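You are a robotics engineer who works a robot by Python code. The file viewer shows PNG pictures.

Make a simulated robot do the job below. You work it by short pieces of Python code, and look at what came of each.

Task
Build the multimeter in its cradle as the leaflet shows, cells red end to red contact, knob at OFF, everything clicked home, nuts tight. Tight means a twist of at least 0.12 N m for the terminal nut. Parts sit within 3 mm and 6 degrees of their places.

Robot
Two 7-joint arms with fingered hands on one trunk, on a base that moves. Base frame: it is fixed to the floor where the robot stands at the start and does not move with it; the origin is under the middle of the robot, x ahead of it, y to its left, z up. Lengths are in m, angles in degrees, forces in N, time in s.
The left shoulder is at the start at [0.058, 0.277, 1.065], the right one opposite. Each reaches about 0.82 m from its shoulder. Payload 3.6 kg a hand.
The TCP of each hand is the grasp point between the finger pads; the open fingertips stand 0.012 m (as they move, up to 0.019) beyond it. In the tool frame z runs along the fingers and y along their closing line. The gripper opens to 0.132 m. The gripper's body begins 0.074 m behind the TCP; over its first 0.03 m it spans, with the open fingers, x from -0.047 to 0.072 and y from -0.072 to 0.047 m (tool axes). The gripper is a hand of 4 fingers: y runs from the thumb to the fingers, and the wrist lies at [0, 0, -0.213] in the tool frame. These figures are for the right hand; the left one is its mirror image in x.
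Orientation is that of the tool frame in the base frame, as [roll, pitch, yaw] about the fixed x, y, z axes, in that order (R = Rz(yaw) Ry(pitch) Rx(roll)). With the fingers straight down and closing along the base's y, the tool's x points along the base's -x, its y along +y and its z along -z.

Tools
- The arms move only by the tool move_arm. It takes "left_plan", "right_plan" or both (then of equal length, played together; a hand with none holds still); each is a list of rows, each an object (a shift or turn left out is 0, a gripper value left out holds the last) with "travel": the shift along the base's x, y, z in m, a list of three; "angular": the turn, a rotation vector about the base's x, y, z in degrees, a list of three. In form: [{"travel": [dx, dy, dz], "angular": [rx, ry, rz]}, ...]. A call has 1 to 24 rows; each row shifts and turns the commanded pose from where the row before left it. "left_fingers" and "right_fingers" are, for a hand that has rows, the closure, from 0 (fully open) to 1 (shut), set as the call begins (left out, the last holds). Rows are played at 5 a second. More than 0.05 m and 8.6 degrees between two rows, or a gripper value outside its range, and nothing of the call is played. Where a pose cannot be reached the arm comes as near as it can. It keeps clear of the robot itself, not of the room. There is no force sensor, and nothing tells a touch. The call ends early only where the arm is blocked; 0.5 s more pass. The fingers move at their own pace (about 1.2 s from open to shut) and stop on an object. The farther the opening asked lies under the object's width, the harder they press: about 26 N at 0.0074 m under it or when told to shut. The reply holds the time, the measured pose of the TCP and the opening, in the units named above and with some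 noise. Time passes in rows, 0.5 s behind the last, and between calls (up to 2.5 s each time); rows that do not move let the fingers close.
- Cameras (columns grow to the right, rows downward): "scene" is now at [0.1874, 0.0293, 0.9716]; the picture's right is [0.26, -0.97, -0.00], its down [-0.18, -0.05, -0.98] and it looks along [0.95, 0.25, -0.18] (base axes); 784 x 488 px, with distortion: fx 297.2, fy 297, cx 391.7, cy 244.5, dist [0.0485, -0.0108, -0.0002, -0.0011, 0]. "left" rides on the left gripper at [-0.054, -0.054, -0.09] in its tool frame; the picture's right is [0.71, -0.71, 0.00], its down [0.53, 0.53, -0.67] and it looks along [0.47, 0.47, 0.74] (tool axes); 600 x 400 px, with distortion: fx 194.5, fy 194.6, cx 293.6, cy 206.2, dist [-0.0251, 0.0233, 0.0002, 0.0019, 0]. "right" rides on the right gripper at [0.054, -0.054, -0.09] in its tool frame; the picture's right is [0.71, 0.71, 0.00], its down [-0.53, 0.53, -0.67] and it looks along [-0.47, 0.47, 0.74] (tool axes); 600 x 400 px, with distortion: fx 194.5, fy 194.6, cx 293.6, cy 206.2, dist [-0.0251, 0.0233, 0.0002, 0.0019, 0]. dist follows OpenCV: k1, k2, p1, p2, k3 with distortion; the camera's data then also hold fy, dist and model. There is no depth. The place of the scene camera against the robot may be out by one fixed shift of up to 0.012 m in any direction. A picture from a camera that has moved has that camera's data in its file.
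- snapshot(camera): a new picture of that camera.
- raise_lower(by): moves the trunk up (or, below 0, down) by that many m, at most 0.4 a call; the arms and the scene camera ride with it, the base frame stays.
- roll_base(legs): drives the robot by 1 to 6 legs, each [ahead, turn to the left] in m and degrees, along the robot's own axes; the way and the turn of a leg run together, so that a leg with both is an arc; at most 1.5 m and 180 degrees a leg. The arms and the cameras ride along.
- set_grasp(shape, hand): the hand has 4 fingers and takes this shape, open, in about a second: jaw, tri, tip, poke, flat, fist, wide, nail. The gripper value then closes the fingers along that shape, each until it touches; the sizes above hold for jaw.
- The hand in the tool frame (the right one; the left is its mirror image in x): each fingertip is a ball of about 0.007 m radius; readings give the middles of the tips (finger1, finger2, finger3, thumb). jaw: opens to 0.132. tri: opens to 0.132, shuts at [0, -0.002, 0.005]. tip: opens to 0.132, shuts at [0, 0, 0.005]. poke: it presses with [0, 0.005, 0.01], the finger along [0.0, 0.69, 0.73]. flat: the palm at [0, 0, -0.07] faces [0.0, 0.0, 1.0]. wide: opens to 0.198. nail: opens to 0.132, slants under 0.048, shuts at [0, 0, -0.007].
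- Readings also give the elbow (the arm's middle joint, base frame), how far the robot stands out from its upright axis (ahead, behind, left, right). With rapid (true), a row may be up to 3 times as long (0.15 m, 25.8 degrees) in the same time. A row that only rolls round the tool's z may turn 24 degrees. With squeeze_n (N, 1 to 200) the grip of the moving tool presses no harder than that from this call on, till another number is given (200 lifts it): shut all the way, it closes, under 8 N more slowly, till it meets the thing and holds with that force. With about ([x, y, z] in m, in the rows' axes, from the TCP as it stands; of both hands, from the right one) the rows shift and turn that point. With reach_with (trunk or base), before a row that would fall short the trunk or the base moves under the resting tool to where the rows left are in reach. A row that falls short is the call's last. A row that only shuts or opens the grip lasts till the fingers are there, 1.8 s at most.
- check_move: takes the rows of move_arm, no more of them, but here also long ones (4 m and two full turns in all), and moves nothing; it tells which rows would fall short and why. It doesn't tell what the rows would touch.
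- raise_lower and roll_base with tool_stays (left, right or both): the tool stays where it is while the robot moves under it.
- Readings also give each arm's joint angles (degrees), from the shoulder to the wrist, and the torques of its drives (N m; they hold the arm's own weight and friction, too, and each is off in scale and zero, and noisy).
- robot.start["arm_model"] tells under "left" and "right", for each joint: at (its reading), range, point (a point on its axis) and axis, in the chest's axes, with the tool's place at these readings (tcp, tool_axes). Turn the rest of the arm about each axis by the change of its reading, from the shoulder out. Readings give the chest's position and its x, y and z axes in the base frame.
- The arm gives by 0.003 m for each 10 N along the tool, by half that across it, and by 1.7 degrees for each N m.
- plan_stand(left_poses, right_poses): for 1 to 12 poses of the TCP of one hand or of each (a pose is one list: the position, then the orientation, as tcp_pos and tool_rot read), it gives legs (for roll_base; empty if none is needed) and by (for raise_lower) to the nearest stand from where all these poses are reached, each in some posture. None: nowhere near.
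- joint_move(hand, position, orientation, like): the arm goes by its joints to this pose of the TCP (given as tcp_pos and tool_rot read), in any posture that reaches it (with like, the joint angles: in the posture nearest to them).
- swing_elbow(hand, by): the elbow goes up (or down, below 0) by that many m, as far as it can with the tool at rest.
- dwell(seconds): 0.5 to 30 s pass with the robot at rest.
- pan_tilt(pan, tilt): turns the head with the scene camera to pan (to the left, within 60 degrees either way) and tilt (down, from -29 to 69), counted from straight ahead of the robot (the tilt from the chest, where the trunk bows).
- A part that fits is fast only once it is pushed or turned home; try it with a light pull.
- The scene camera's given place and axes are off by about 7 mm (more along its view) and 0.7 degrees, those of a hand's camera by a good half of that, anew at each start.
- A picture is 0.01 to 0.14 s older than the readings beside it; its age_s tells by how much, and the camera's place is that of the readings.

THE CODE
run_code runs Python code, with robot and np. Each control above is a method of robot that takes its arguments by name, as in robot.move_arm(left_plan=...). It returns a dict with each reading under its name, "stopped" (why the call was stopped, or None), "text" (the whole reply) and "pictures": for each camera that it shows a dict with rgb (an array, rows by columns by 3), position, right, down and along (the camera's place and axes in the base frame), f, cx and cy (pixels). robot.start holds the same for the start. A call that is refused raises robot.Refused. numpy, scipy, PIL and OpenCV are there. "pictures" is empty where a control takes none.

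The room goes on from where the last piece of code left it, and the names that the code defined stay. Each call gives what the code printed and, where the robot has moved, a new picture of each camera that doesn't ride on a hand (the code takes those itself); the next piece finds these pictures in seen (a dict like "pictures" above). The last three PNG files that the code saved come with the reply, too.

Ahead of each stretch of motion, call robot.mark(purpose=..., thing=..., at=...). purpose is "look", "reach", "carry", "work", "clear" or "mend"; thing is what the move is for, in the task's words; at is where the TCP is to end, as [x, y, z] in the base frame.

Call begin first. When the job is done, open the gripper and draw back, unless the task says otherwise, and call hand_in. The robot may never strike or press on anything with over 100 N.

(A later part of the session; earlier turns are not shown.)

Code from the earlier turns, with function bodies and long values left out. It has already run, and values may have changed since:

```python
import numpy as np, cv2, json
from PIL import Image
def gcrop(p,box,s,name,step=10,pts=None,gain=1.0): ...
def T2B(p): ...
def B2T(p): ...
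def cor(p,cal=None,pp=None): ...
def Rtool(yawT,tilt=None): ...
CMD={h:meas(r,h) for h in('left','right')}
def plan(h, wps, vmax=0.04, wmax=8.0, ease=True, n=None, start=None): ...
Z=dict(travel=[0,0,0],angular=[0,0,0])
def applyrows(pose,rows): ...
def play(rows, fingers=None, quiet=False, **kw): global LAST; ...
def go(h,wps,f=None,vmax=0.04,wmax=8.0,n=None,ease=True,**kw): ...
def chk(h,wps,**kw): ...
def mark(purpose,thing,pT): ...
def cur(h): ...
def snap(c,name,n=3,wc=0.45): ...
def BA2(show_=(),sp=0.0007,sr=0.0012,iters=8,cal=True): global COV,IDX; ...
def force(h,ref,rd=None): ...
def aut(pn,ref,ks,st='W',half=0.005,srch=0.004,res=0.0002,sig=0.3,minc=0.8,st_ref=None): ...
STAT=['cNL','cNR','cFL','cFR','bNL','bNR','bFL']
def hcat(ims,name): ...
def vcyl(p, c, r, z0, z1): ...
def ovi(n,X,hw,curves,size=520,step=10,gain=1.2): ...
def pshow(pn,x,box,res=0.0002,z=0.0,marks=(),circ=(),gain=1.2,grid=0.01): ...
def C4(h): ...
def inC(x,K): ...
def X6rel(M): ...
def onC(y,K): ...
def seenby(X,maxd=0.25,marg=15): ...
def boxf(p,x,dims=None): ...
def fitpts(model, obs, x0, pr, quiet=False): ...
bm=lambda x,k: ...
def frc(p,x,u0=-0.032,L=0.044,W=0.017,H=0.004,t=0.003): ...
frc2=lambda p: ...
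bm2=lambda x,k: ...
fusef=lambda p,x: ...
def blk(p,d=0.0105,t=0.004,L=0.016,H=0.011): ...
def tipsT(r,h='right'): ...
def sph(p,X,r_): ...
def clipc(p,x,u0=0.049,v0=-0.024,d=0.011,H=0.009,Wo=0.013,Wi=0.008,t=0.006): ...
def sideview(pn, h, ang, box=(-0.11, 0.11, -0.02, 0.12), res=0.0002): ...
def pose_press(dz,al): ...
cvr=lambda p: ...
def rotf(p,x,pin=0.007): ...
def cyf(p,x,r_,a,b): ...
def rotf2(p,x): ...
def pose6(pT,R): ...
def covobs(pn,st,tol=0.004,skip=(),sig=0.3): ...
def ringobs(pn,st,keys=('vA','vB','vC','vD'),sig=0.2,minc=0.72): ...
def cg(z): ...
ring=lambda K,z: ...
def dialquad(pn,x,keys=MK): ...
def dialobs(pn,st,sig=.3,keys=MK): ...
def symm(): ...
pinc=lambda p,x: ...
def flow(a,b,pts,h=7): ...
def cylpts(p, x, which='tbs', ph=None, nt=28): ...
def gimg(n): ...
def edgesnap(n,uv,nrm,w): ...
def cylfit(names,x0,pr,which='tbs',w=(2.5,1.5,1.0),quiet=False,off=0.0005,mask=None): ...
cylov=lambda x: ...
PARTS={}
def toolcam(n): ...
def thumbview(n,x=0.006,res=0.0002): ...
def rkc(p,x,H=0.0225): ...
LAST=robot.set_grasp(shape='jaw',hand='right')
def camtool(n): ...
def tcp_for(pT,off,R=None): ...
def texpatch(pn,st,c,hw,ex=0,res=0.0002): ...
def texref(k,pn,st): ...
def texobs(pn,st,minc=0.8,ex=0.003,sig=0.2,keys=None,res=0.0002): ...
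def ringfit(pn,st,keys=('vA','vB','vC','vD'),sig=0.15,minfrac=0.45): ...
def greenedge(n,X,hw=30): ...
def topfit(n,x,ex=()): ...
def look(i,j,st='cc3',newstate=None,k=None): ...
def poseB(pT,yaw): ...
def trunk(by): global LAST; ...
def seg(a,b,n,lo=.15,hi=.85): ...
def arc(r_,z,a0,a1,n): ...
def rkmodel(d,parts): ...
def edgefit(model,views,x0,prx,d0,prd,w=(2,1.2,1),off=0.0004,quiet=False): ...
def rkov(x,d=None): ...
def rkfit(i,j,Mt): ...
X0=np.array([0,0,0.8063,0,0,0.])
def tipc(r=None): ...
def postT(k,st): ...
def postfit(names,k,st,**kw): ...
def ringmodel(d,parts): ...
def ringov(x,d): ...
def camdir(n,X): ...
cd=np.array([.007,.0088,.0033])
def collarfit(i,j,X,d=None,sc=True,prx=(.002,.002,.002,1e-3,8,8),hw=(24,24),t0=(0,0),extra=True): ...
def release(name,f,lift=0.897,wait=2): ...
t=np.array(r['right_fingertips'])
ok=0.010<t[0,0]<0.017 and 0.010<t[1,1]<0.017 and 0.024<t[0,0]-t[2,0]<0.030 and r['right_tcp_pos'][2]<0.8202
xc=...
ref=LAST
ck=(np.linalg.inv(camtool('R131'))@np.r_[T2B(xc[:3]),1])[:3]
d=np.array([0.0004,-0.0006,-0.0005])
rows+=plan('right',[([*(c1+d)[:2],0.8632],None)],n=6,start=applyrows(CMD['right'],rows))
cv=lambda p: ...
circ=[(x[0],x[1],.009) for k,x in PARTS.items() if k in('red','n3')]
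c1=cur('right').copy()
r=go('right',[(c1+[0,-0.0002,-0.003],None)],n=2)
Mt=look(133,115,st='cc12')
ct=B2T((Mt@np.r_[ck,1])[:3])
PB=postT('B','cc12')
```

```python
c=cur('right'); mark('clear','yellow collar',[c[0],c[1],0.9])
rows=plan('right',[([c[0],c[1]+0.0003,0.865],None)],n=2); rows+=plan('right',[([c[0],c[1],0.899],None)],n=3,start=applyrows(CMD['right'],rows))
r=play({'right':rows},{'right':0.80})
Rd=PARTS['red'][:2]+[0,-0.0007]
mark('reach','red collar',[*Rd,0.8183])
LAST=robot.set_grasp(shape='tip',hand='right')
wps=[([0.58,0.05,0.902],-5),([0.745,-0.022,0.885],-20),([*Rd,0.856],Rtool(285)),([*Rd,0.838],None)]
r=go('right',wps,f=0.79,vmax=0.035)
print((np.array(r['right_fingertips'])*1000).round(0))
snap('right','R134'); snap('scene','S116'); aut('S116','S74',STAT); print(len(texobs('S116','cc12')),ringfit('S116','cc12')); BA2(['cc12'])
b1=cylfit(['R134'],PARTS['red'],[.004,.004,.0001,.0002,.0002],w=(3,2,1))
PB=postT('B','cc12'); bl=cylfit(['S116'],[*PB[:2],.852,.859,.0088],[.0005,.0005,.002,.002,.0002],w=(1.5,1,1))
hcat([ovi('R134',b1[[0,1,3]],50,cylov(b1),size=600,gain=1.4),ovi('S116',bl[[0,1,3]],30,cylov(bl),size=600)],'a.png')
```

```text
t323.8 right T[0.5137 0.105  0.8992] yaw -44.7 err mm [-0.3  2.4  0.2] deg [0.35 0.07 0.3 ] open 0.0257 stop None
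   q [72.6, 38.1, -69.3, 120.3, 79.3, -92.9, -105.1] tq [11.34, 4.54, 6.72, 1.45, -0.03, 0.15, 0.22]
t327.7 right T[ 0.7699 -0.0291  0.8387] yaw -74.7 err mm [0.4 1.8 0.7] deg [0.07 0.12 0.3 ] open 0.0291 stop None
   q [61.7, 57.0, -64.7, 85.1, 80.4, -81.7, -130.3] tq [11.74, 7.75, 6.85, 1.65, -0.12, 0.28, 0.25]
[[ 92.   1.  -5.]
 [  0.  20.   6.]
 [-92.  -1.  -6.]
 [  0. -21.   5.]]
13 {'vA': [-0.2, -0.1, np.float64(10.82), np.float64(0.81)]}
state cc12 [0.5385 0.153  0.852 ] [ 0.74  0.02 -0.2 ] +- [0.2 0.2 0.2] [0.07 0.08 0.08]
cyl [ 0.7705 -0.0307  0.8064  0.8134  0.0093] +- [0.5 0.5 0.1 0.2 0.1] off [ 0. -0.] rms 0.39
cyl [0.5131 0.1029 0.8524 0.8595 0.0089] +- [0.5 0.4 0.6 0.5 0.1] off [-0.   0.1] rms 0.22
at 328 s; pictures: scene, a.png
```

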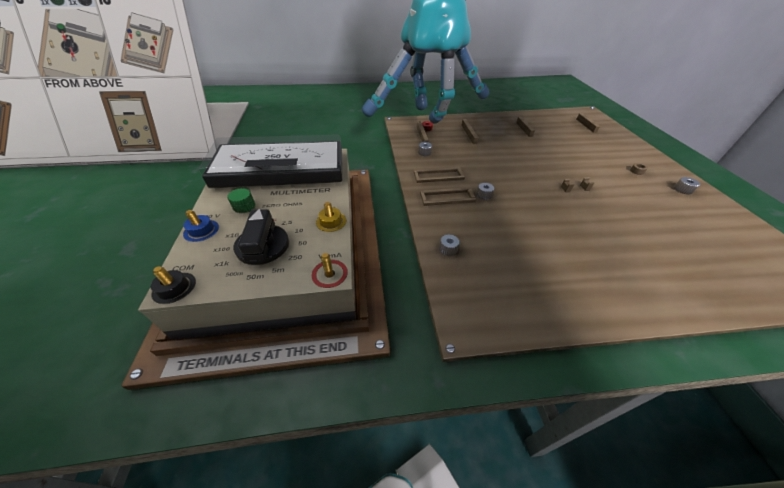

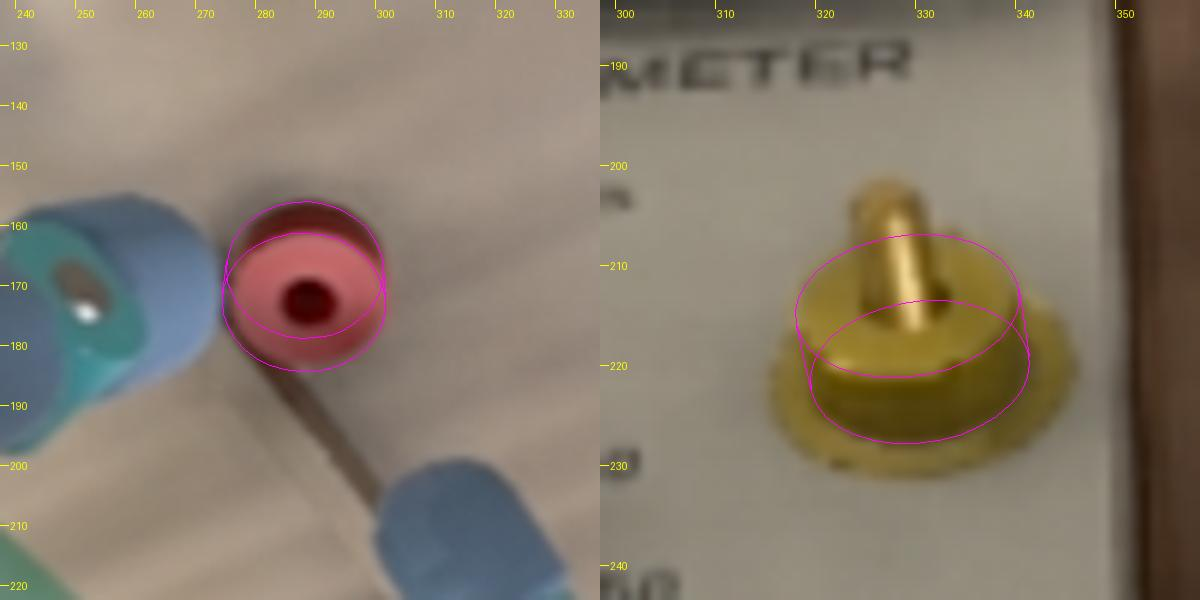

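```python
r=go('right',[([0.7700,-0.0320,0.8180],None)],n=3)
print((np.array(r['right_fingertips'])*1000).round(1))
r=play({'right':[Z]},{'right':1.0},squeeze_n=8)
t=np.array(r['right_fingertips']); print((t*1000).round(1))
snap('right','R135'); snap('scene','S117')
ovi('R135',b1[[0,1,3]],35,cylov(b1),size=700,gain=1.4).save('a.png')
```

```text
t328.7 right T[ 0.771  -0.0316  0.8187] yaw -74.7 err mm [1.  0.4 0.7] deg [0.1  0.03 0.3 ] open 0.0292 stop None
   q [60.2, 55.7, -65.3, 83.2, 79.1, -79.7, -131.3] tq [10.95, 7.65, 6.16, 1.53, -0.19, 0.22, 0.21]
[[ 96.    0.4  -9.2]
 [  0.2  19.5   5.5]
 [-91.9  -0.6  -6. ]
 [  0.4 -20.9   4.7]]
t329.4 right T[ 0.7709 -0.0319  0.8187] yaw -74.7 err mm [0.9 0.1 0.7] deg [0.1  0.03 0.3 ] open 0.0187 stop None
   q [60.1, 55.8, -65.3, 83.3, 79.1, -79.7, -131.2] tq [11.26, 7.32, 6.06, 1.37, -0.12, 0.21, 0.26]
[[ 96.    0.4  -9.2]
 [  0.2  16.2   5.1]
 [-91.9  -0.6  -6. ]
 [  0.1 -15.2   5. ]]
at 330 s; pictures: scene, a.png
```

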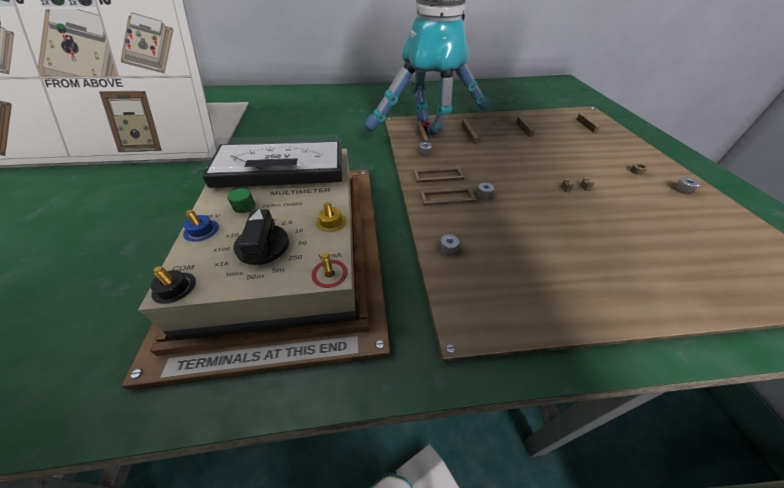

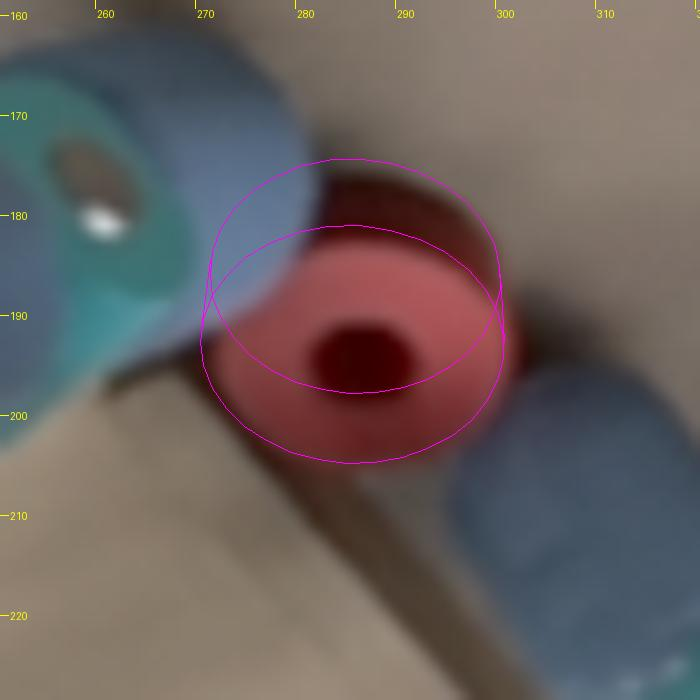

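```python
PA=postT('A','cc12'); off=np.array([-0.001,0.0005,0]); tg=tcp_for([PA[0]+0.0003,PA[1]-0.0005,0.8855],off,Rtool(315)); print(off,tg)
mark('carry','red collar',[tg[0],tg[1],0.864])
c=cur('right')
rows=[Z]+plan('right',[(c+[0,-0.001,0.016],None)],n=2,ease=False)
r=play({'right':rows}); t=np.array(r['right_fingertips']); print((t*1000).round(1))
snap('right','R136'); ovi('R136',cur('right')-[0,0,.008],35,None,size=600,gain=1.4).save('a.png')
```

```text
[-0.001   0.0005  0.    ] [0.4595 0.1012 0.8855]
t330.6 right T[ 0.7706 -0.0322  0.8342] yaw -74.7 err mm [0.6 0.8 0.2] deg [0.07 0.12 0.3 ] open 0.0139 stop None
   q [61.2, 56.8, -64.6, 84.5, 80.1, -81.3, -130.9] tq [12.44, 7.08, 6.84, 1.18, -0.12, 0.21, 0.24]
[[ 86.2   0.   -1.4]
 [ -0.2  13.1   4.8]
 [-84.7  -0.2   0.5]
 [  0.  -12.3   5.3]]
at 331 s; pictures: scene, a.png
```

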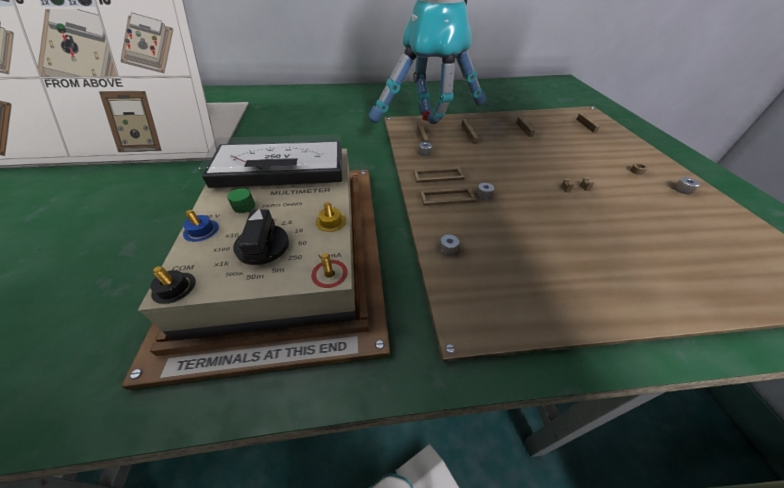

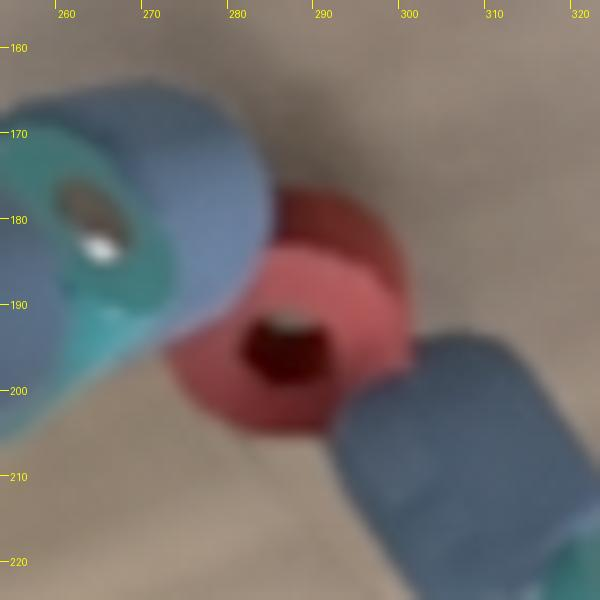

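```python
wps=[([0.745,-0.028,0.872],3),([0.62,0.01,0.901],12),([tg[0]+0.008,tg[1]-0.004,0.90],Rtool(315)),(tg,None)]
r=play({'right':plan('right',wps,vmax=0.035)+[Z]})
print((np.array(r['right_fingertips'])*1000).round(1))
Mt=look(137,118,st='cc12')
ct=B2T((Mt@np.r_[off[:2],0.005,1])[:3]); print('collar top',ct, 'post',postT('A','cc12'))
def collarfit2(i,j,X,t0=(0,0)):
    a=camdir('R%d'%i,X); b=camdir('S%d'%j,X)
    V={'R%d'%i:[('h',a+60,a+300,14),('t',a-80,a+5,8),('t',a+100,a+190,8),('b',a-70,a+5,8)],'S%d'%j:[('h',b,b+330,12),('t',b-90,b-20,6),('b',b-75,b-20,6)]}
    x,_=edgefit(ringmodel,V,[*X,0,*t0],(.002,.002,.002,1e-3,8,8),cd,[1e-5]*3,off=1e-4,w=(2.5,1.5,1,1))
    hcat([ovi('R%d'%i,x[:3]-[0,0,.004],26,ringov(x,cd),size=700,gain=1.7),ovi('S%d'%j,x[:3]-[0,0,.004],28,ringov(x,cd),size=700,gain=1.7)],'b.png'); return x
xc=collarfit2(137,118,ct)
```

```text
t333.9 right T[0.4603 0.1026 0.8842] yaw -45.0 err mm [ 0.8  1.3 -1.3] deg [-0.14  0.28  0.  ] open 0.0138 stop None
   q [72.2, 32.6, -72.1, 125.8, 76.8, -94.0, -94.2] tq [11.07, 3.27, 6.64, 1.77, -0.05, 0.14, 0.32]
[[ 84.7   0.3  -1.2]
 [ -0.2  13.1   4.8]
 [-84.   -0.1   0.1]
 [  0.  -12.3   5.3]]
R137 11 [-0.83  0.59] ['vA']
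S118 5 [-0.16  0.02] ['vA']
state cc12 [0.5384 0.153  0.8521] [ 0.76  0.05 -0.18] +- [0.2 0.1 0.2] [0.07 0.07 0.07]
tool [0.4601 0.1018 0.8845] cmd [0.4595 0.1012 0.8855]
collar top [0.459  0.1022 0.8795] post [0.4581 0.102  0.8518]
pose [0.459  0.1023 0.8796] [-0.   -0.19  0.39] +- [0.1 0.1 0.1] [0.  1.4 1.2] dims [7.  8.8 3.3] off [ 0. -0.  0. -0.  0. -0.] rms 0.22
at 334 s; pictures: scene, b.png
```

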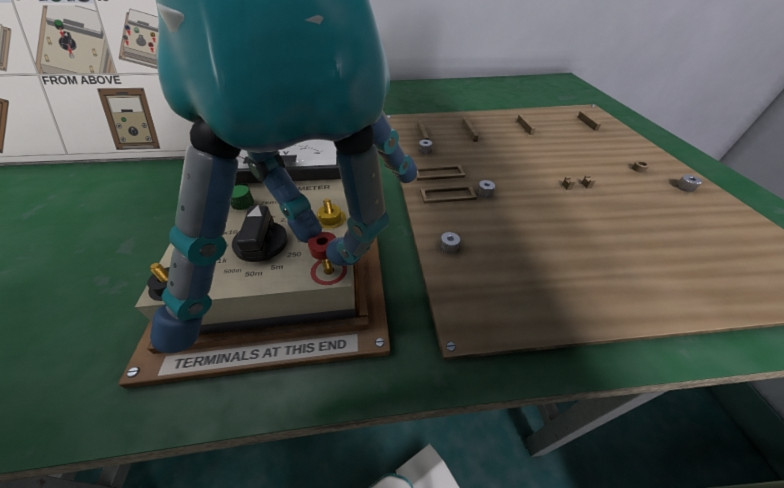

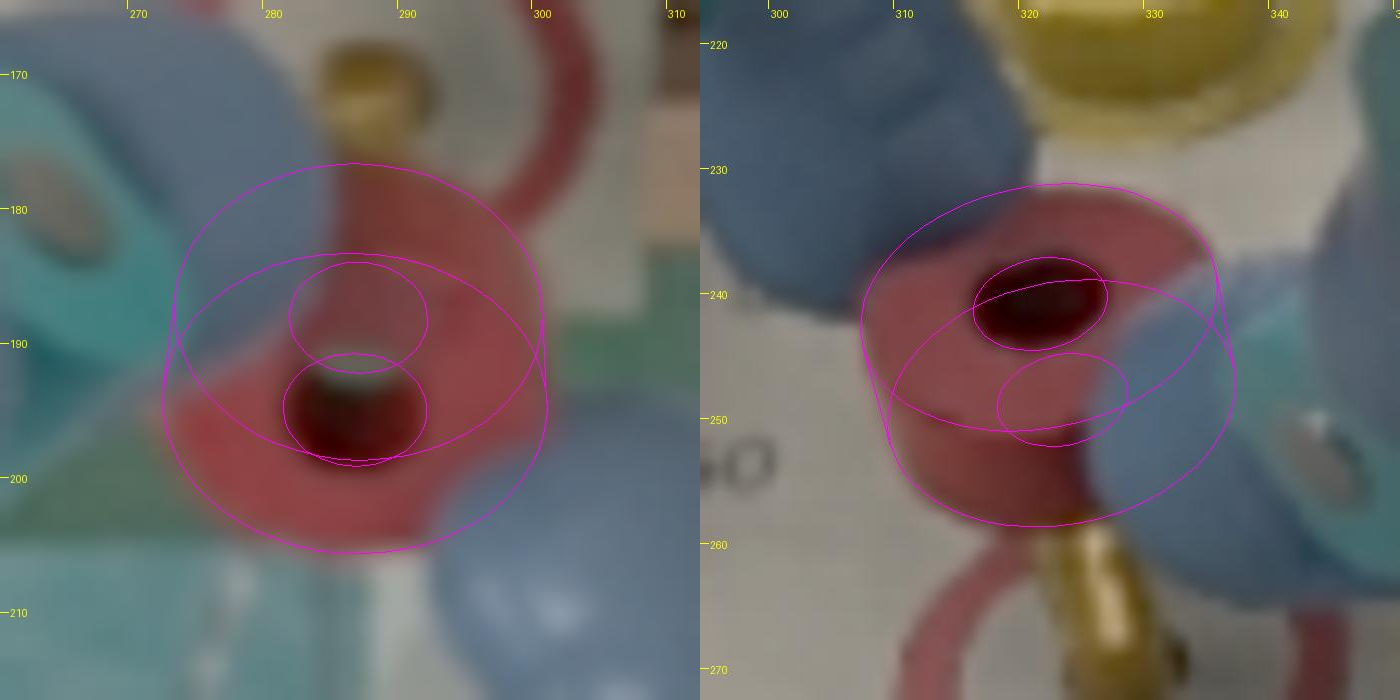

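```python
ref=LAST; ck=(np.linalg.inv(camtool('R137'))@np.r_[T2B(xc[:3]),1])[:3]
c1=cur('right').copy(); d=np.array([-0.0008,0.0001,-0.001])
rows=plan('right',[(c1+d,None)],n=1); rows+=plan('right',[([*(c1+d)[:2],0.8628],None)],n=6,start=applyrows(CMD['right'],rows))
r=play({'right':rows})
force('right',ref); print((np.array(r['right_fingertips'])*1000).round(1))
Mt=look(138,119,st='cc12',newstate='cc13'); ct=B2T((Mt@np.r_[ck,1])[:3]); PA=postT('A','cc13'); print('collar top',ct,'post',PA)
cv=lambda p:vcyl(p,ct[:2],.0088,ct[2]-.007,ct[2])+vcyl(p,PA[:2],.003,.8519,.871)
hcat([ovi('R138',ct,30,cv,size=600,gain=1.5),ovi('S119',ct,35,cv,size=600,gain=1.5)],'b.png')
```

```text
t335.5 right T[0.46   0.1014 0.8636] yaw -45.0 err mm [1.3 0.1 0.8] deg [-0.14  0.28  0.  ] open 0.014 stop None
   q [70.4, 32.0, -74.5, 124.8, 73.6, -92.6, -94.8] tq [8.74, 3.06, 4.88, 1.98, -0.09, 0.5, 0.21]
   force by hand N [-1.3  0.6 -7.4] Nm [ 0.13 -0.04  0.11]
[[ 75.9   0.7   3.8]
 [ -0.2  13.1   4.8]
 [-84.   -0.1   0.1]
 [  0.  -12.3   5.3]]
R138 8 [ 0.5  -0.76] []
S119 2 [-0.3  -0.15] []
state cc13 [0.5386 0.153  0.8519] [ 0.81  0.03 -0.2 ] +- [0.3 0.2 0.3] [0.11 0.16 0.17]
tool [0.4592 0.1022 0.864 ] cmd [0.4587 0.1013 0.8628]
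collar top [0.4581 0.1027 0.8591] post [0.4583 0.1019 0.8515]
at 336 s; pictures: scene, b.png
```

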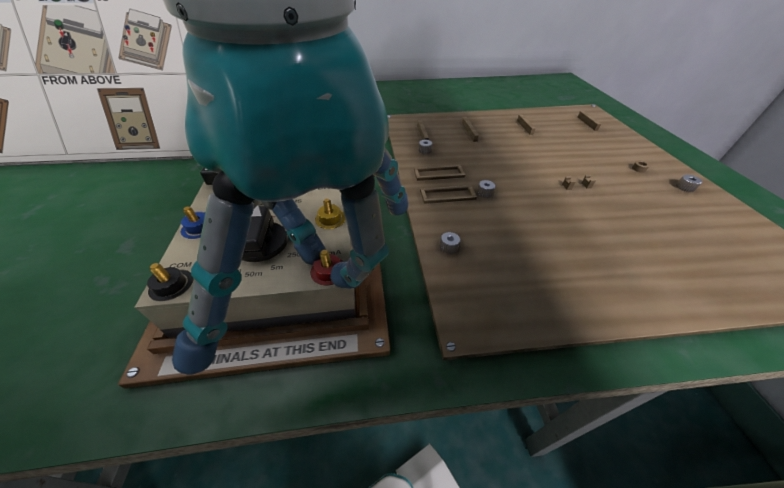

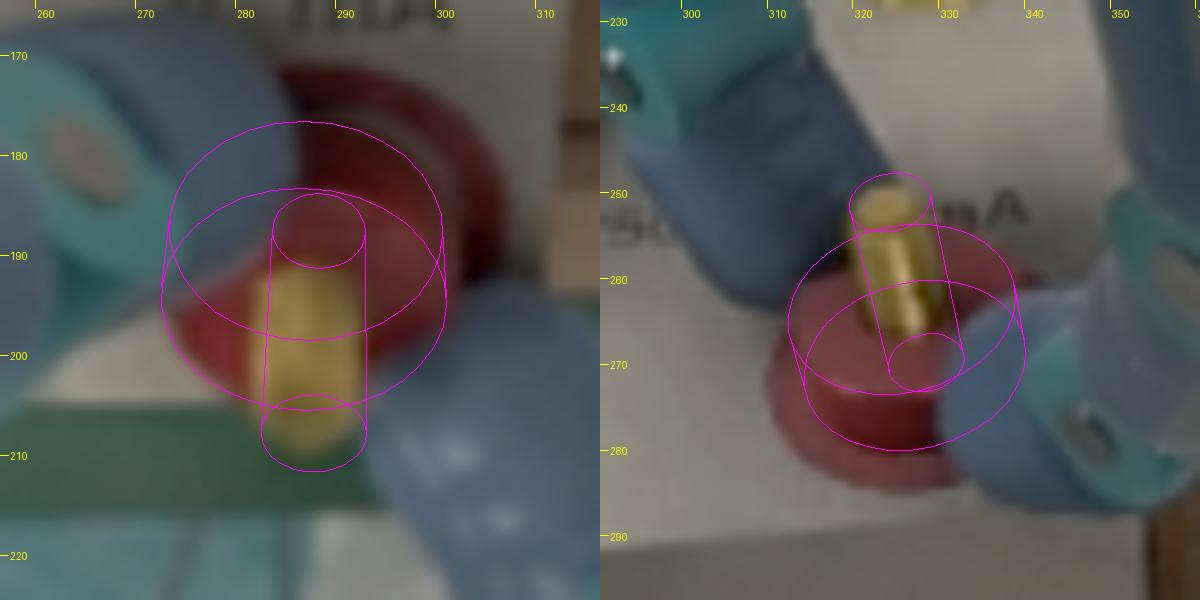

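```python
for k,v in [('n1',['S89','S97','R131']),('n2',['S89','S97','S116']),('n3',['S89','S97','R107']),('n4',['S89','S97','S116'])]:
    x=PARTS[k].copy()
    if k=='n2': x[:2]=[.5935,-.0648]
    if k=='n4': x[:2]=[.578,-.2925]
    PARTS[k]=cylfit(v,[*x[:2],.8063,.8184,.0088],[.003,.003,.0001,.0003,.0002],which='ts' if k in('n2','n4') else 'tbs',w=(2,1.2,1),off=0.001)
hcat([ovi(n,PARTS[k][[0,1,3]],18,cylov(PARTS[k]),size=300,gain=1.4) for k,n in [('n1','R131'),('n2','S97'),('n3','R107'),('n4','S97'),('n4','S116')]],'a.png')
gcrop(cor('S99'),(0,0,250,230),5,'b.png',step=20,gain=1.0)
gcrop(cor('S0'),(0,0,784,488),1.8,'c.png',step=50,gain=1.0)
```

```text
cyl [ 0.5137 -0.0032  0.8063  0.8181  0.0088] +- [0.6 0.6 0.1 0.2 0. ] off [-0.2 -0.  -0.  -0.1  0.2  0.1] rms 0.16
cyl [ 0.5937 -0.0651  0.8063  0.8184  0.0088] +- [0.7 0.6 0.1 0.3 0.1] off [ 0.3 -0.1 -0.3  0.   0.   0. ] rms 0.18
cyl [ 0.6968 -0.0141  0.8063  0.8185  0.0087] +- [0.6 0.6 0.1 0.2 0.1] off [ 0.3  0.1 -0.   0.  -0.4 -0.2] rms 0.22
cyl [ 0.5785 -0.2952  0.8063  0.8184  0.0089] +- [0.7 0.8 0.1 0.3 0.1] off [ 0.2 -0.  -0.2 -0.4  0.1  0.1] rms 0.26
at 336 s; pictures: a.png, b.png, c.png
```

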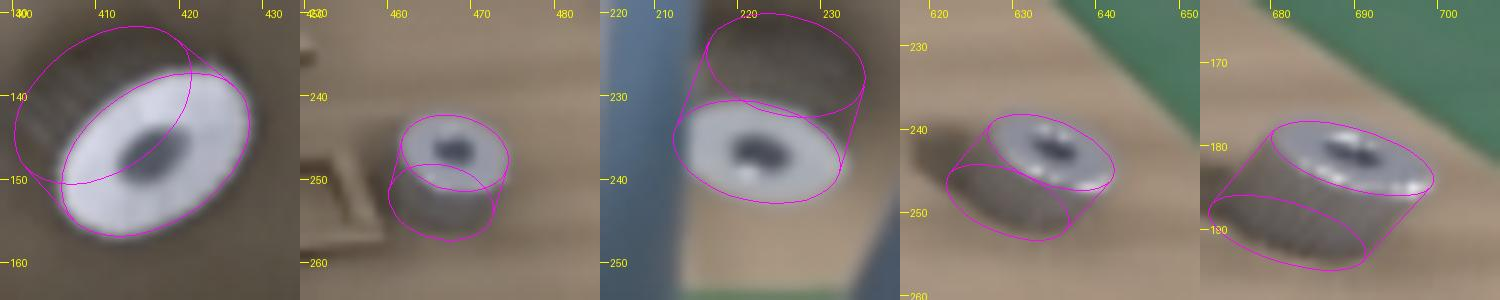

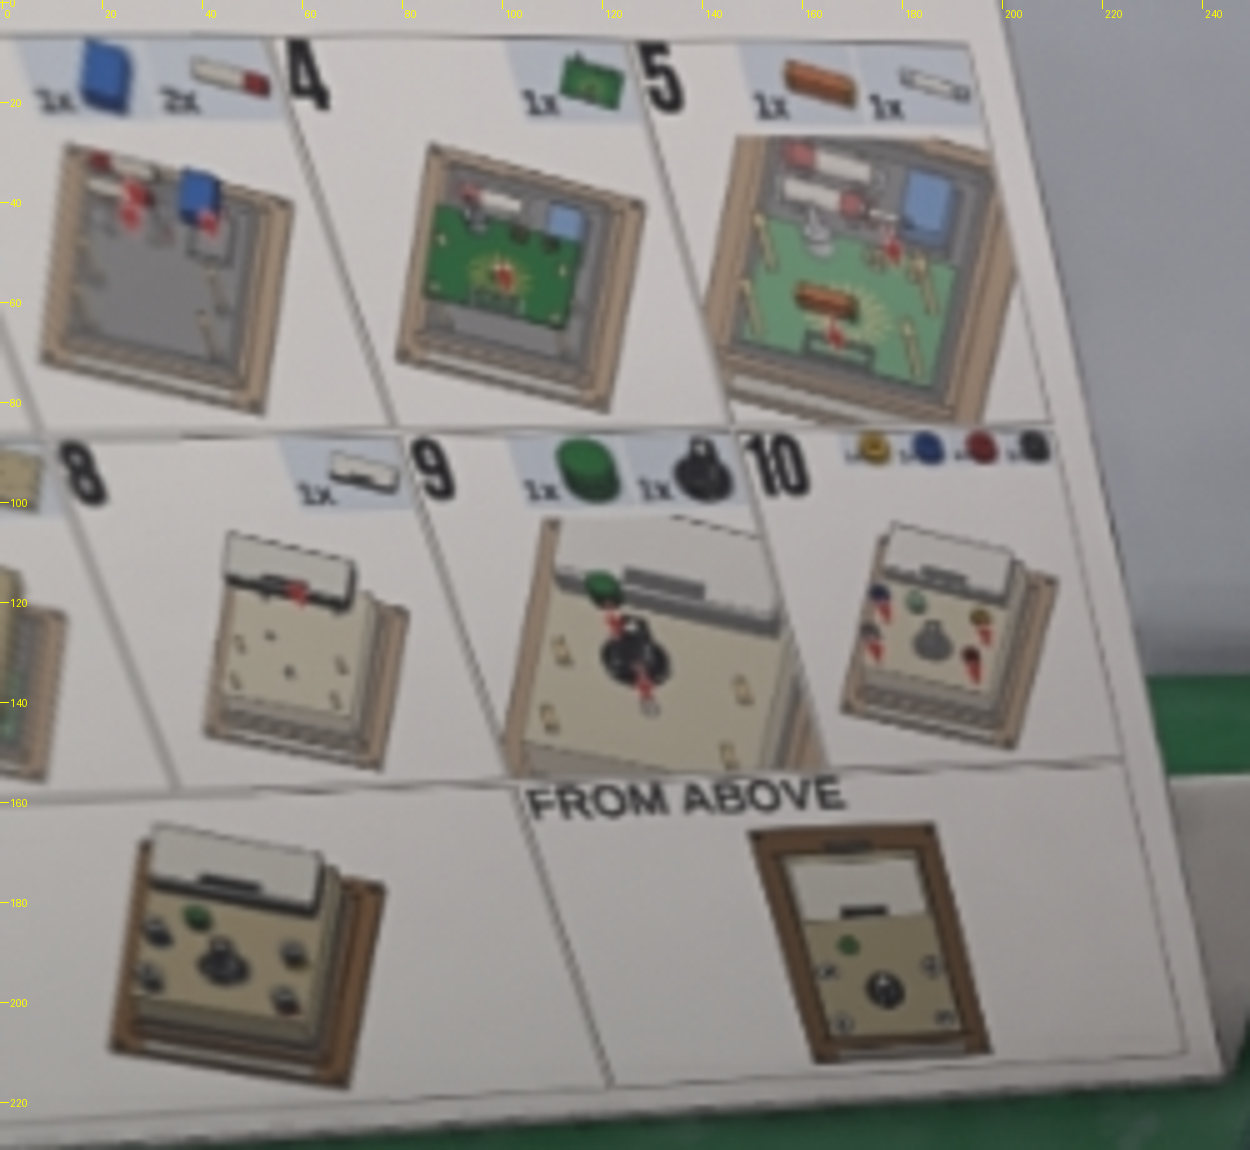

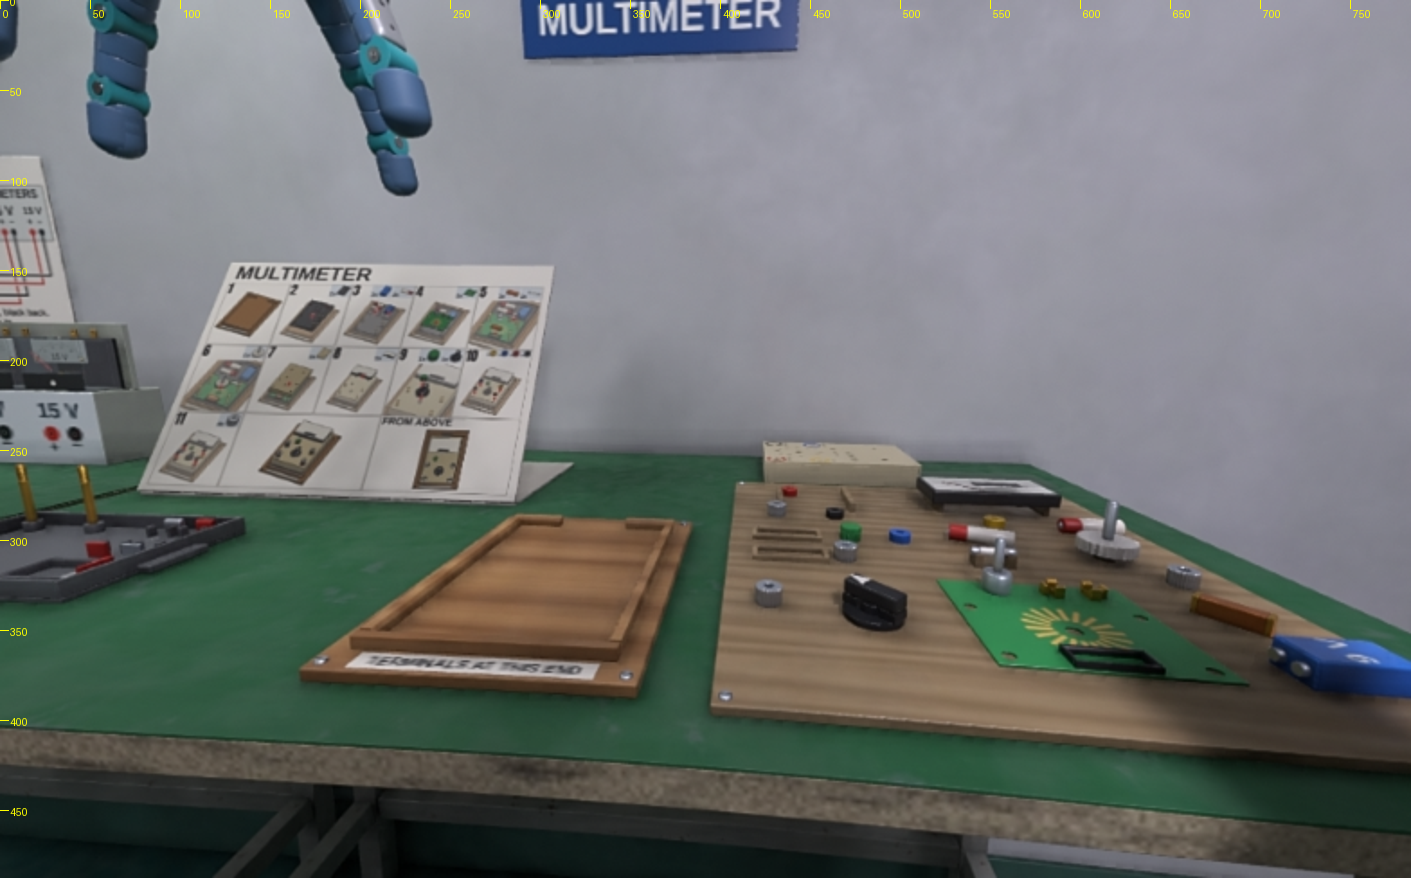

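```python
c=cur('right'); mark('clear','red collar',[c[0],c[1],0.895])
rows=plan('right',[([c[0],c[1]+0.0003,0.8645],None)],n=2); rows+=plan('right',[([c[0],c[1],0.896],None)],n=3,start=applyrows(CMD['right'],rows))
r=play({'right':rows},{'right':0.79})
N1=PARTS['n1'][:2]+[-0.0005,-0.0005]
mark('reach','terminal nut',[*N1,0.8195])
LAST=robot.set_grasp(shape='jaw',hand='right')
wps=[([0.495,0.03,0.893],None),([*N1,0.862],None),([*N1,0.840],None)]
chk('right',wps+[([*N1,0.8195],None),([0.513,0.103,0.9],None),([0.513,0.103,0.875],None),(None,-130),(None,-140)])
r=go('right',wps,f=0.79,vmax=0.025)
print((np.array(r['right_fingertips'])*1000).round(0))
snap('right','R139'); snap('scene','S120'); aut('S120','S74',STAT); print(len(texobs('S120','cc13')),ringfit('S120','cc13')); BA2(['cc13'])
b1=cylfit(['R139'],PARTS['n1'],[.004,.004,.0001,.0002,.0002],w=(3,2,1))
PA=postT('A','cc13'); bl=cylfit(['S120'],[*PA[:2],.852,.859,.0088],[.0005,.0005,.002,.002,.0002],w=(1.5,1,1))
hcat([ovi('R139',b1[[0,1,3]],40,cylov(b1),size=600,gain=1.4),ovi('S120',bl[[0,1,3]],30,cylov(bl),size=600)],'a.png')
```

```text
t337.8 right T[0.4582 0.1008 0.8947] yaw -45.0 err mm [-0.5 -0.5 -1.3] deg [-0.07  0.35  0.  ] open 0.0264 stop None
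   q [73.4, 32.7, -71.0, 126.4, 78.6, -94.6, -93.5] tq [10.64, 3.75, 6.26, 1.5, -0.1, 0.18, 0.22]
every row is in reach
right fingertips at the last pose, as now bent (base frame): [[0.532, 0.245, 0.869], [0.546, 0.145, 0.867], [0.447, 0.125, 0.87], [0.432, 0.226, 0.868]]
t341.0 right T[ 0.5131 -0.0022  0.8409] yaw -45.0 err mm [-0.1  1.5  0.9] deg [-0.07  0.35  0.  ] open 0.0309 stop None
   q [60.4, 55.0, -73.8, 135.1, 69.4, -86.7, -107.9] tq [8.76, 5.42, 5.35, 2.18, -0.21, 0.29, 0.24]
[[ 17.   1.   4.]
 [  0.  17.   3.]
 [-17.  -1.   4.]
 [  0. -22.   4.]]
11 {}
state cc13 [0.5384 0.153  0.8519] [ 0.79  0.06 -0.14] +- [0.2 0.2 0.2] [0.09 0.12 0.1 ]
cyl [ 0.5144 -0.0028  0.8063  0.8181  0.0086] +- [0.5 0.5 0.1 0.2 0.1] off [0. 0.] rms 0.17
cyl [0.458  0.1021 0.8515 0.8588 0.0088] +- [0.5 0.4 0.8 0.7 0.1] off [-0.1  0.2] rms 0.18
at 341 s; pictures: scene, a.png
```

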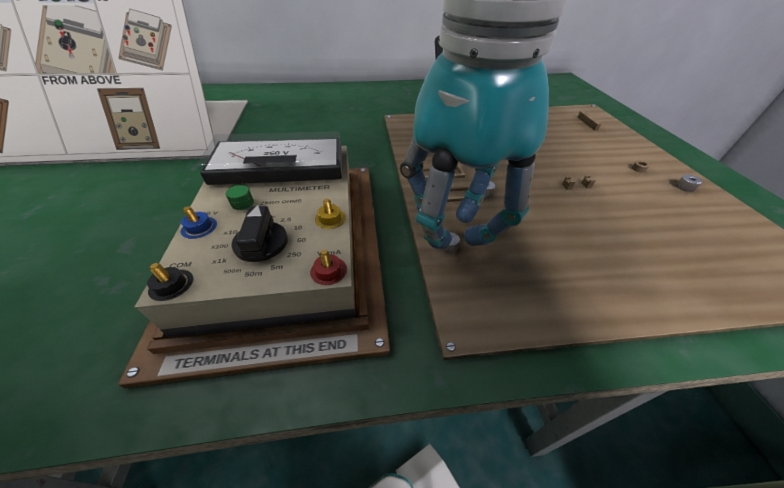

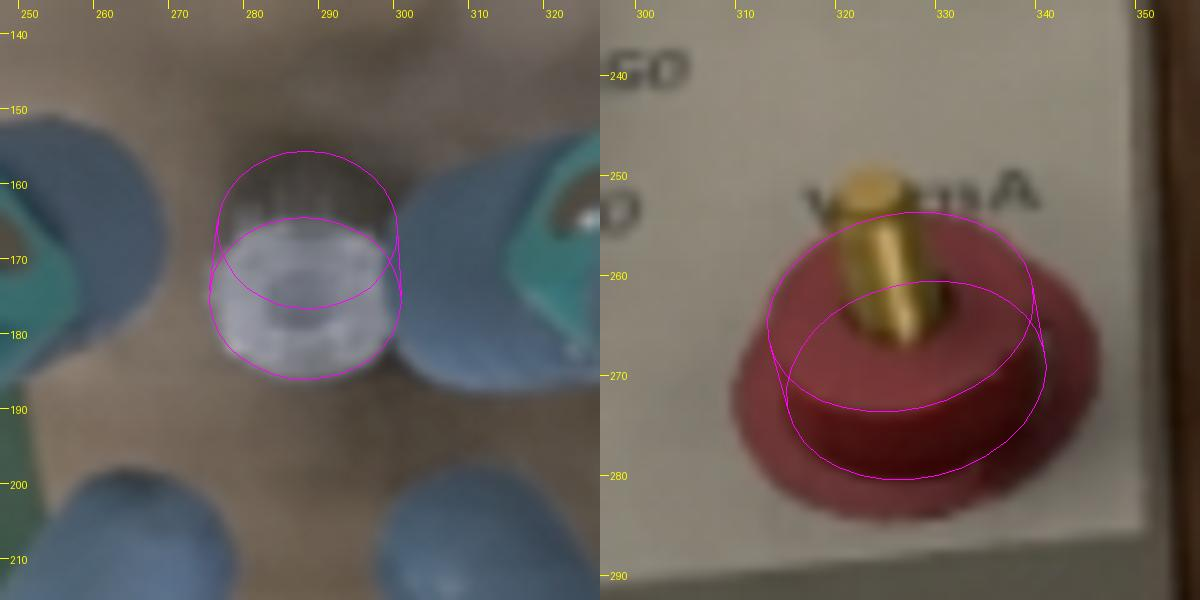

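```python
N1=np.array([0.5138,-0.0040])
rows=plan('right',[([*N1,0.837],None)],n=1); rows+=plan('right',[([*N1,0.8195],None)],n=3,start=applyrows(CMD['right'],rows))
r=play({'right':rows},{'right':0.76})
print((np.array(r['right_fingertips'])*1000).round(1))
r=play({'right':[Z]},{'right':1.0},squeeze_n=10)
t=np.array(r['right_fingertips']); print((t*1000).round(1))
snap('right','R140'); snap('scene','S121')
hcat([ovi('R140',b1[[0,1,3]],30,cylov(b1),size=600,gain=1.4),ovi('S121',b1[[0,1,3]],30,cylov(b1),size=600,gain=1.4)],'a.png')
```

```text
t342.2 right T[ 0.5146 -0.0028  0.8206] yaw -45.0 err mm [0.8 1.2 1.1] deg [-0.14  0.28  0.  ] open 0.0319 stop None
   q [58.4, 54.1, -75.7, 133.3, 66.1, -85.3, -108.7] tq [8.66, 4.85, 5.59, 2.44, -0.14, 0.22, 0.26]
[[ 21.7  -0.1   5.1]
 [  0.4  21.7   4.7]
 [-22.7  -0.2   5.3]
 [  0.2 -24.    4.1]]
t343.9 right T[ 0.5145 -0.003   0.8201] yaw -45.0 err mm [0.7 1.  0.6] deg [-0.14  0.28  0.  ] open 0.0149 stop None
   q [58.4, 54.1, -75.7, 133.3, 66.0, -85.3, -108.8] tq [9.06, 5.0, 5.55, 2.51, -0.11, 0.21, 0.28]
[[ 12.6  -0.1   5.3]
 [ -0.5  12.8   5. ]
 [-12.7  -0.5   5.3]
 [ -0.5 -13.    4.5]]
at 344 s; pictures: scene, a.png
```

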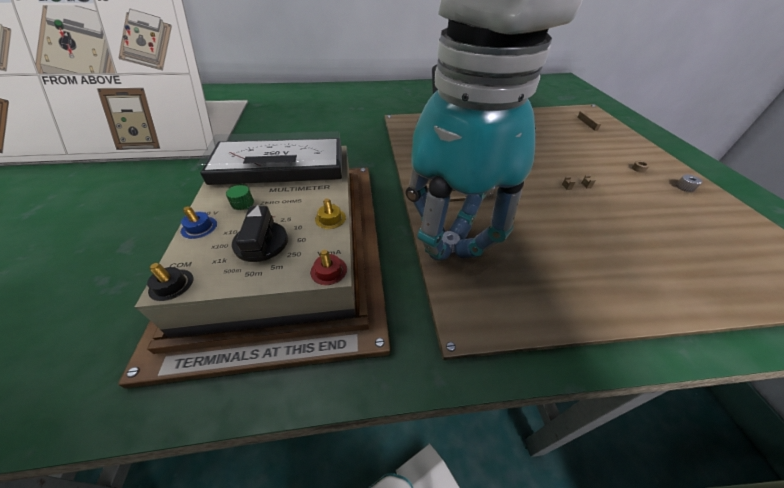

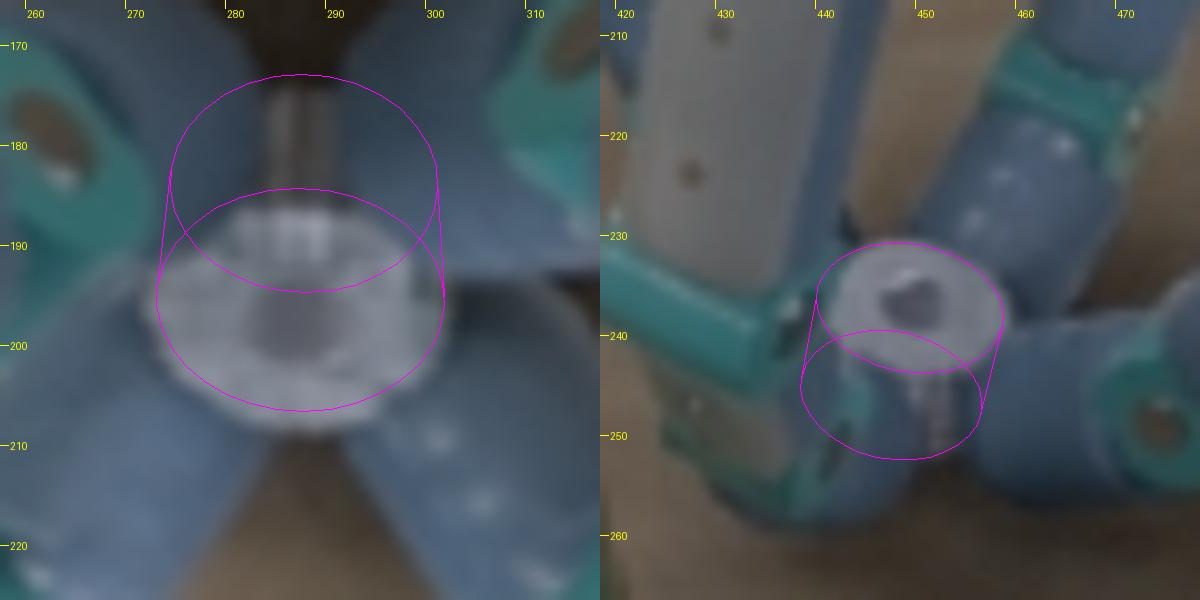

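```python
nd=np.array([.012,.0088,.0032])
def nutfit(i,j,X,t0=(0,0),sc=True):
    a=camdir('R%d'%i,X); b=camdir('S%d'%j,X)
    V={'R%d'%i:[('t',a-20,a+20,5),('t',a+65,a+295,20),('b',a-10,a+10,3)]}
    if sc: V['S%d'%j]=[('t',b+80,b+280,14),('t',b-30,b+30,6),('h',b,b+330,8)]
    x,_=edgefit(ringmodel,V,[*X,0,*t0],(.002,.002,.002 if sc else 1e-4,1e-3,3,3),nd,[1e-5]*3,off=1e-4,w=(2,1.5,1,1))
    hcat([ovi('R%d'%i,x[:3]-[0,0,.004],26,ringov(x,nd),size=700,gain=1.5),ovi('S%d'%j,x[:3]-[0,0,.004],28,ringov(x,nd),size=700,gain=1.5)],'b.png'); return x
PB=postT('B','cc13'); off=np.r_[tipc(),0]; tg=tcp_for([PB[0]+0.0003,PB[1]-0.0005,0.8875],off); print(off,tg)
mark('carry','terminal nut',[tg[0],tg[1],0.874])
c=cur('right')
wps=[(c+[0,0,0.025],None),([0.5135,0.025,0.886],None),([tg[0],tg[1]-0.02,0.899],None),(tg,None)]
r=play({'right':plan('right',wps,vmax=0.025)+[Z]})
print((np.array(r['right_fingertips'])*1000).round(1))
Mt=look(141,122,st='cc13')
ct=B2T((Mt@np.r_[tipc(),0.002,1])[:3]); print('nut top by tips',ct, 'post',postT('B','cc13'))
xc=nutfit(141,122,ct)
```

```text
[-0.     -0.0001  0.    ] [0.5133 0.1021 0.8875]
t346.1 right T[0.5142 0.1049 0.8876] yaw -44.6 err mm [0.9 2.7 0.1] deg [-0.    0.28  0.4 ] open 0.0139 stop None
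   q [72.6, 38.0, -70.8, 119.7, 78.8, -91.8, -105.5] tq [10.69, 4.37, 6.59, 2.0, -0.16, 0.29, 0.26]
[[ 12.6  -0.1   5.3]
 [ -0.5  12.8   5. ]
 [-12.7  -0.5   5.3]
 [ -0.5 -13.    4.5]]
R141 7 [-0.59  0.51] []
S122 8 [-0.04  0.04] []
state cc13 [0.5383 0.153  0.852 ] [ 0.77  0.06 -0.15] +- [0.2 0.2 0.2] [0.08 0.1  0.09]
tool [0.5142 0.1031 0.8877] cmd [0.5133 0.1021 0.8875]
nut top by tips [0.5142 0.1032 0.8857] post [0.513  0.1027 0.8519]
pose [0.5142 0.1033 0.8867] [-0.   -1.68 -0.37] +- [0.1 0.1 0.1] [0.  1.  0.5] dims [12.    8.79  3.2 ] off [-0. -0. -0.  0.  0.  0.] rms 0.24
at 346 s; pictures: scene, b.png
```

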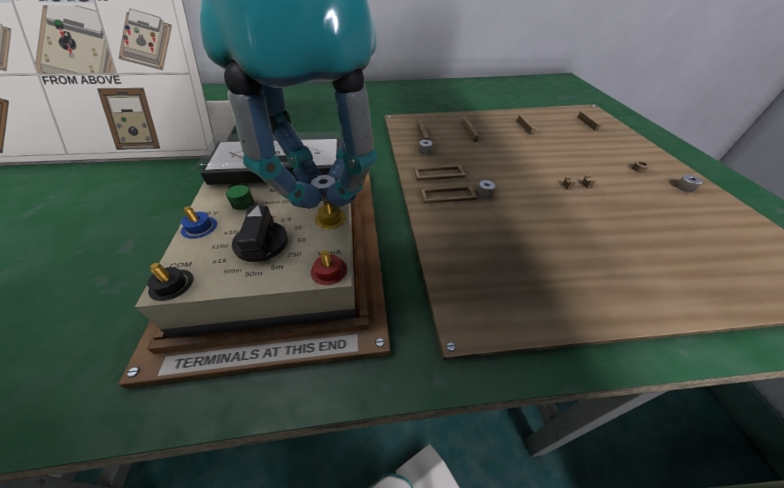

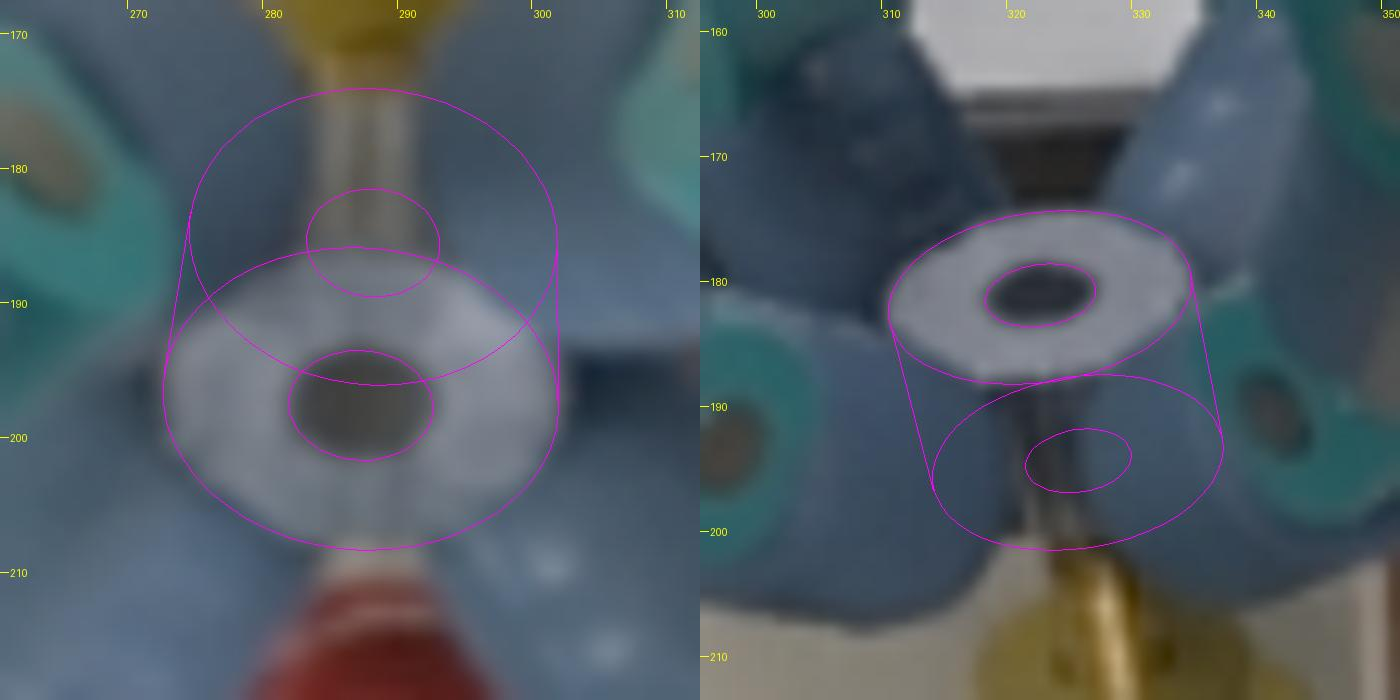

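```python
ref=LAST; nk=(np.linalg.inv(camtool('R141'))@np.r_[T2B(xc[:3]),1])[:3]; print(nk*1000)
c1=cur('right').copy(); d=np.array([-0.0010,-0.0002,-0.0015])
rows=plan('right',[(c1+d,None)],n=1); rows+=plan('right',[(c1+d+[0,0,-0.0085],None)],n=4,start=applyrows(CMD['right'],rows))
r=play({'right':rows})
force('right',ref); print((np.array(r['right_fingertips'])*1000).round(1))
Mt=look(142,123,st='cc13',newstate='cc14'); ct=B2T((Mt@np.r_[nk,1])[:3]); print('nut top',ct,'post',postT('B','cc14'))
xc=nutfit(142,123,ct)
```

```text
[-0.1394 -0.1095  1.0578]
t347.8 right T[0.5127 0.103  0.8769] yaw -44.6 err mm [ 0.3  1.1 -0.6] deg [0.07 0.35 0.4 ] open 0.0143 stop None
   q [71.5, 37.7, -71.8, 119.7, 77.2, -91.0, -105.4] tq [10.99, 4.08, 6.4, 2.18, 0.19, 0.14, 0.26]
   force by hand N [-0.9 -1.1  1. ] Nm [-0.06  0.02 -0.  ]
[[ 12.6  -0.1   5.3]
 [ -0.5  12.8   5. ]
 [-12.7  -0.5   5.3]
 [ -0.5 -13.    4.5]]
R142 5 [-1.08 -0.18] []
S123 8 [-0.51 -0.31] []
state cc14 [0.5377 0.1525 0.8523] [ 0.65  0.07 -0.18] +- [0.3 0.2 0.3] [0.12 0.13 0.16]
tool [0.5123 0.1026 0.8768] cmd [0.5123 0.1019 0.8775]
nut top [0.5123 0.1028 0.8757] post [0.5123 0.1023 0.8522]
pose [0.5123 0.1027 0.8757] [-0.   -1.07 -0.2 ] +- [0.1 0.1 0.1] [0.  1.1 0.6] dims [12.   8.8  3.2] off [-0.  0. -0.  0. -0.  0.] rms 0.24
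at 348 s; pictures: scene, b.png
```

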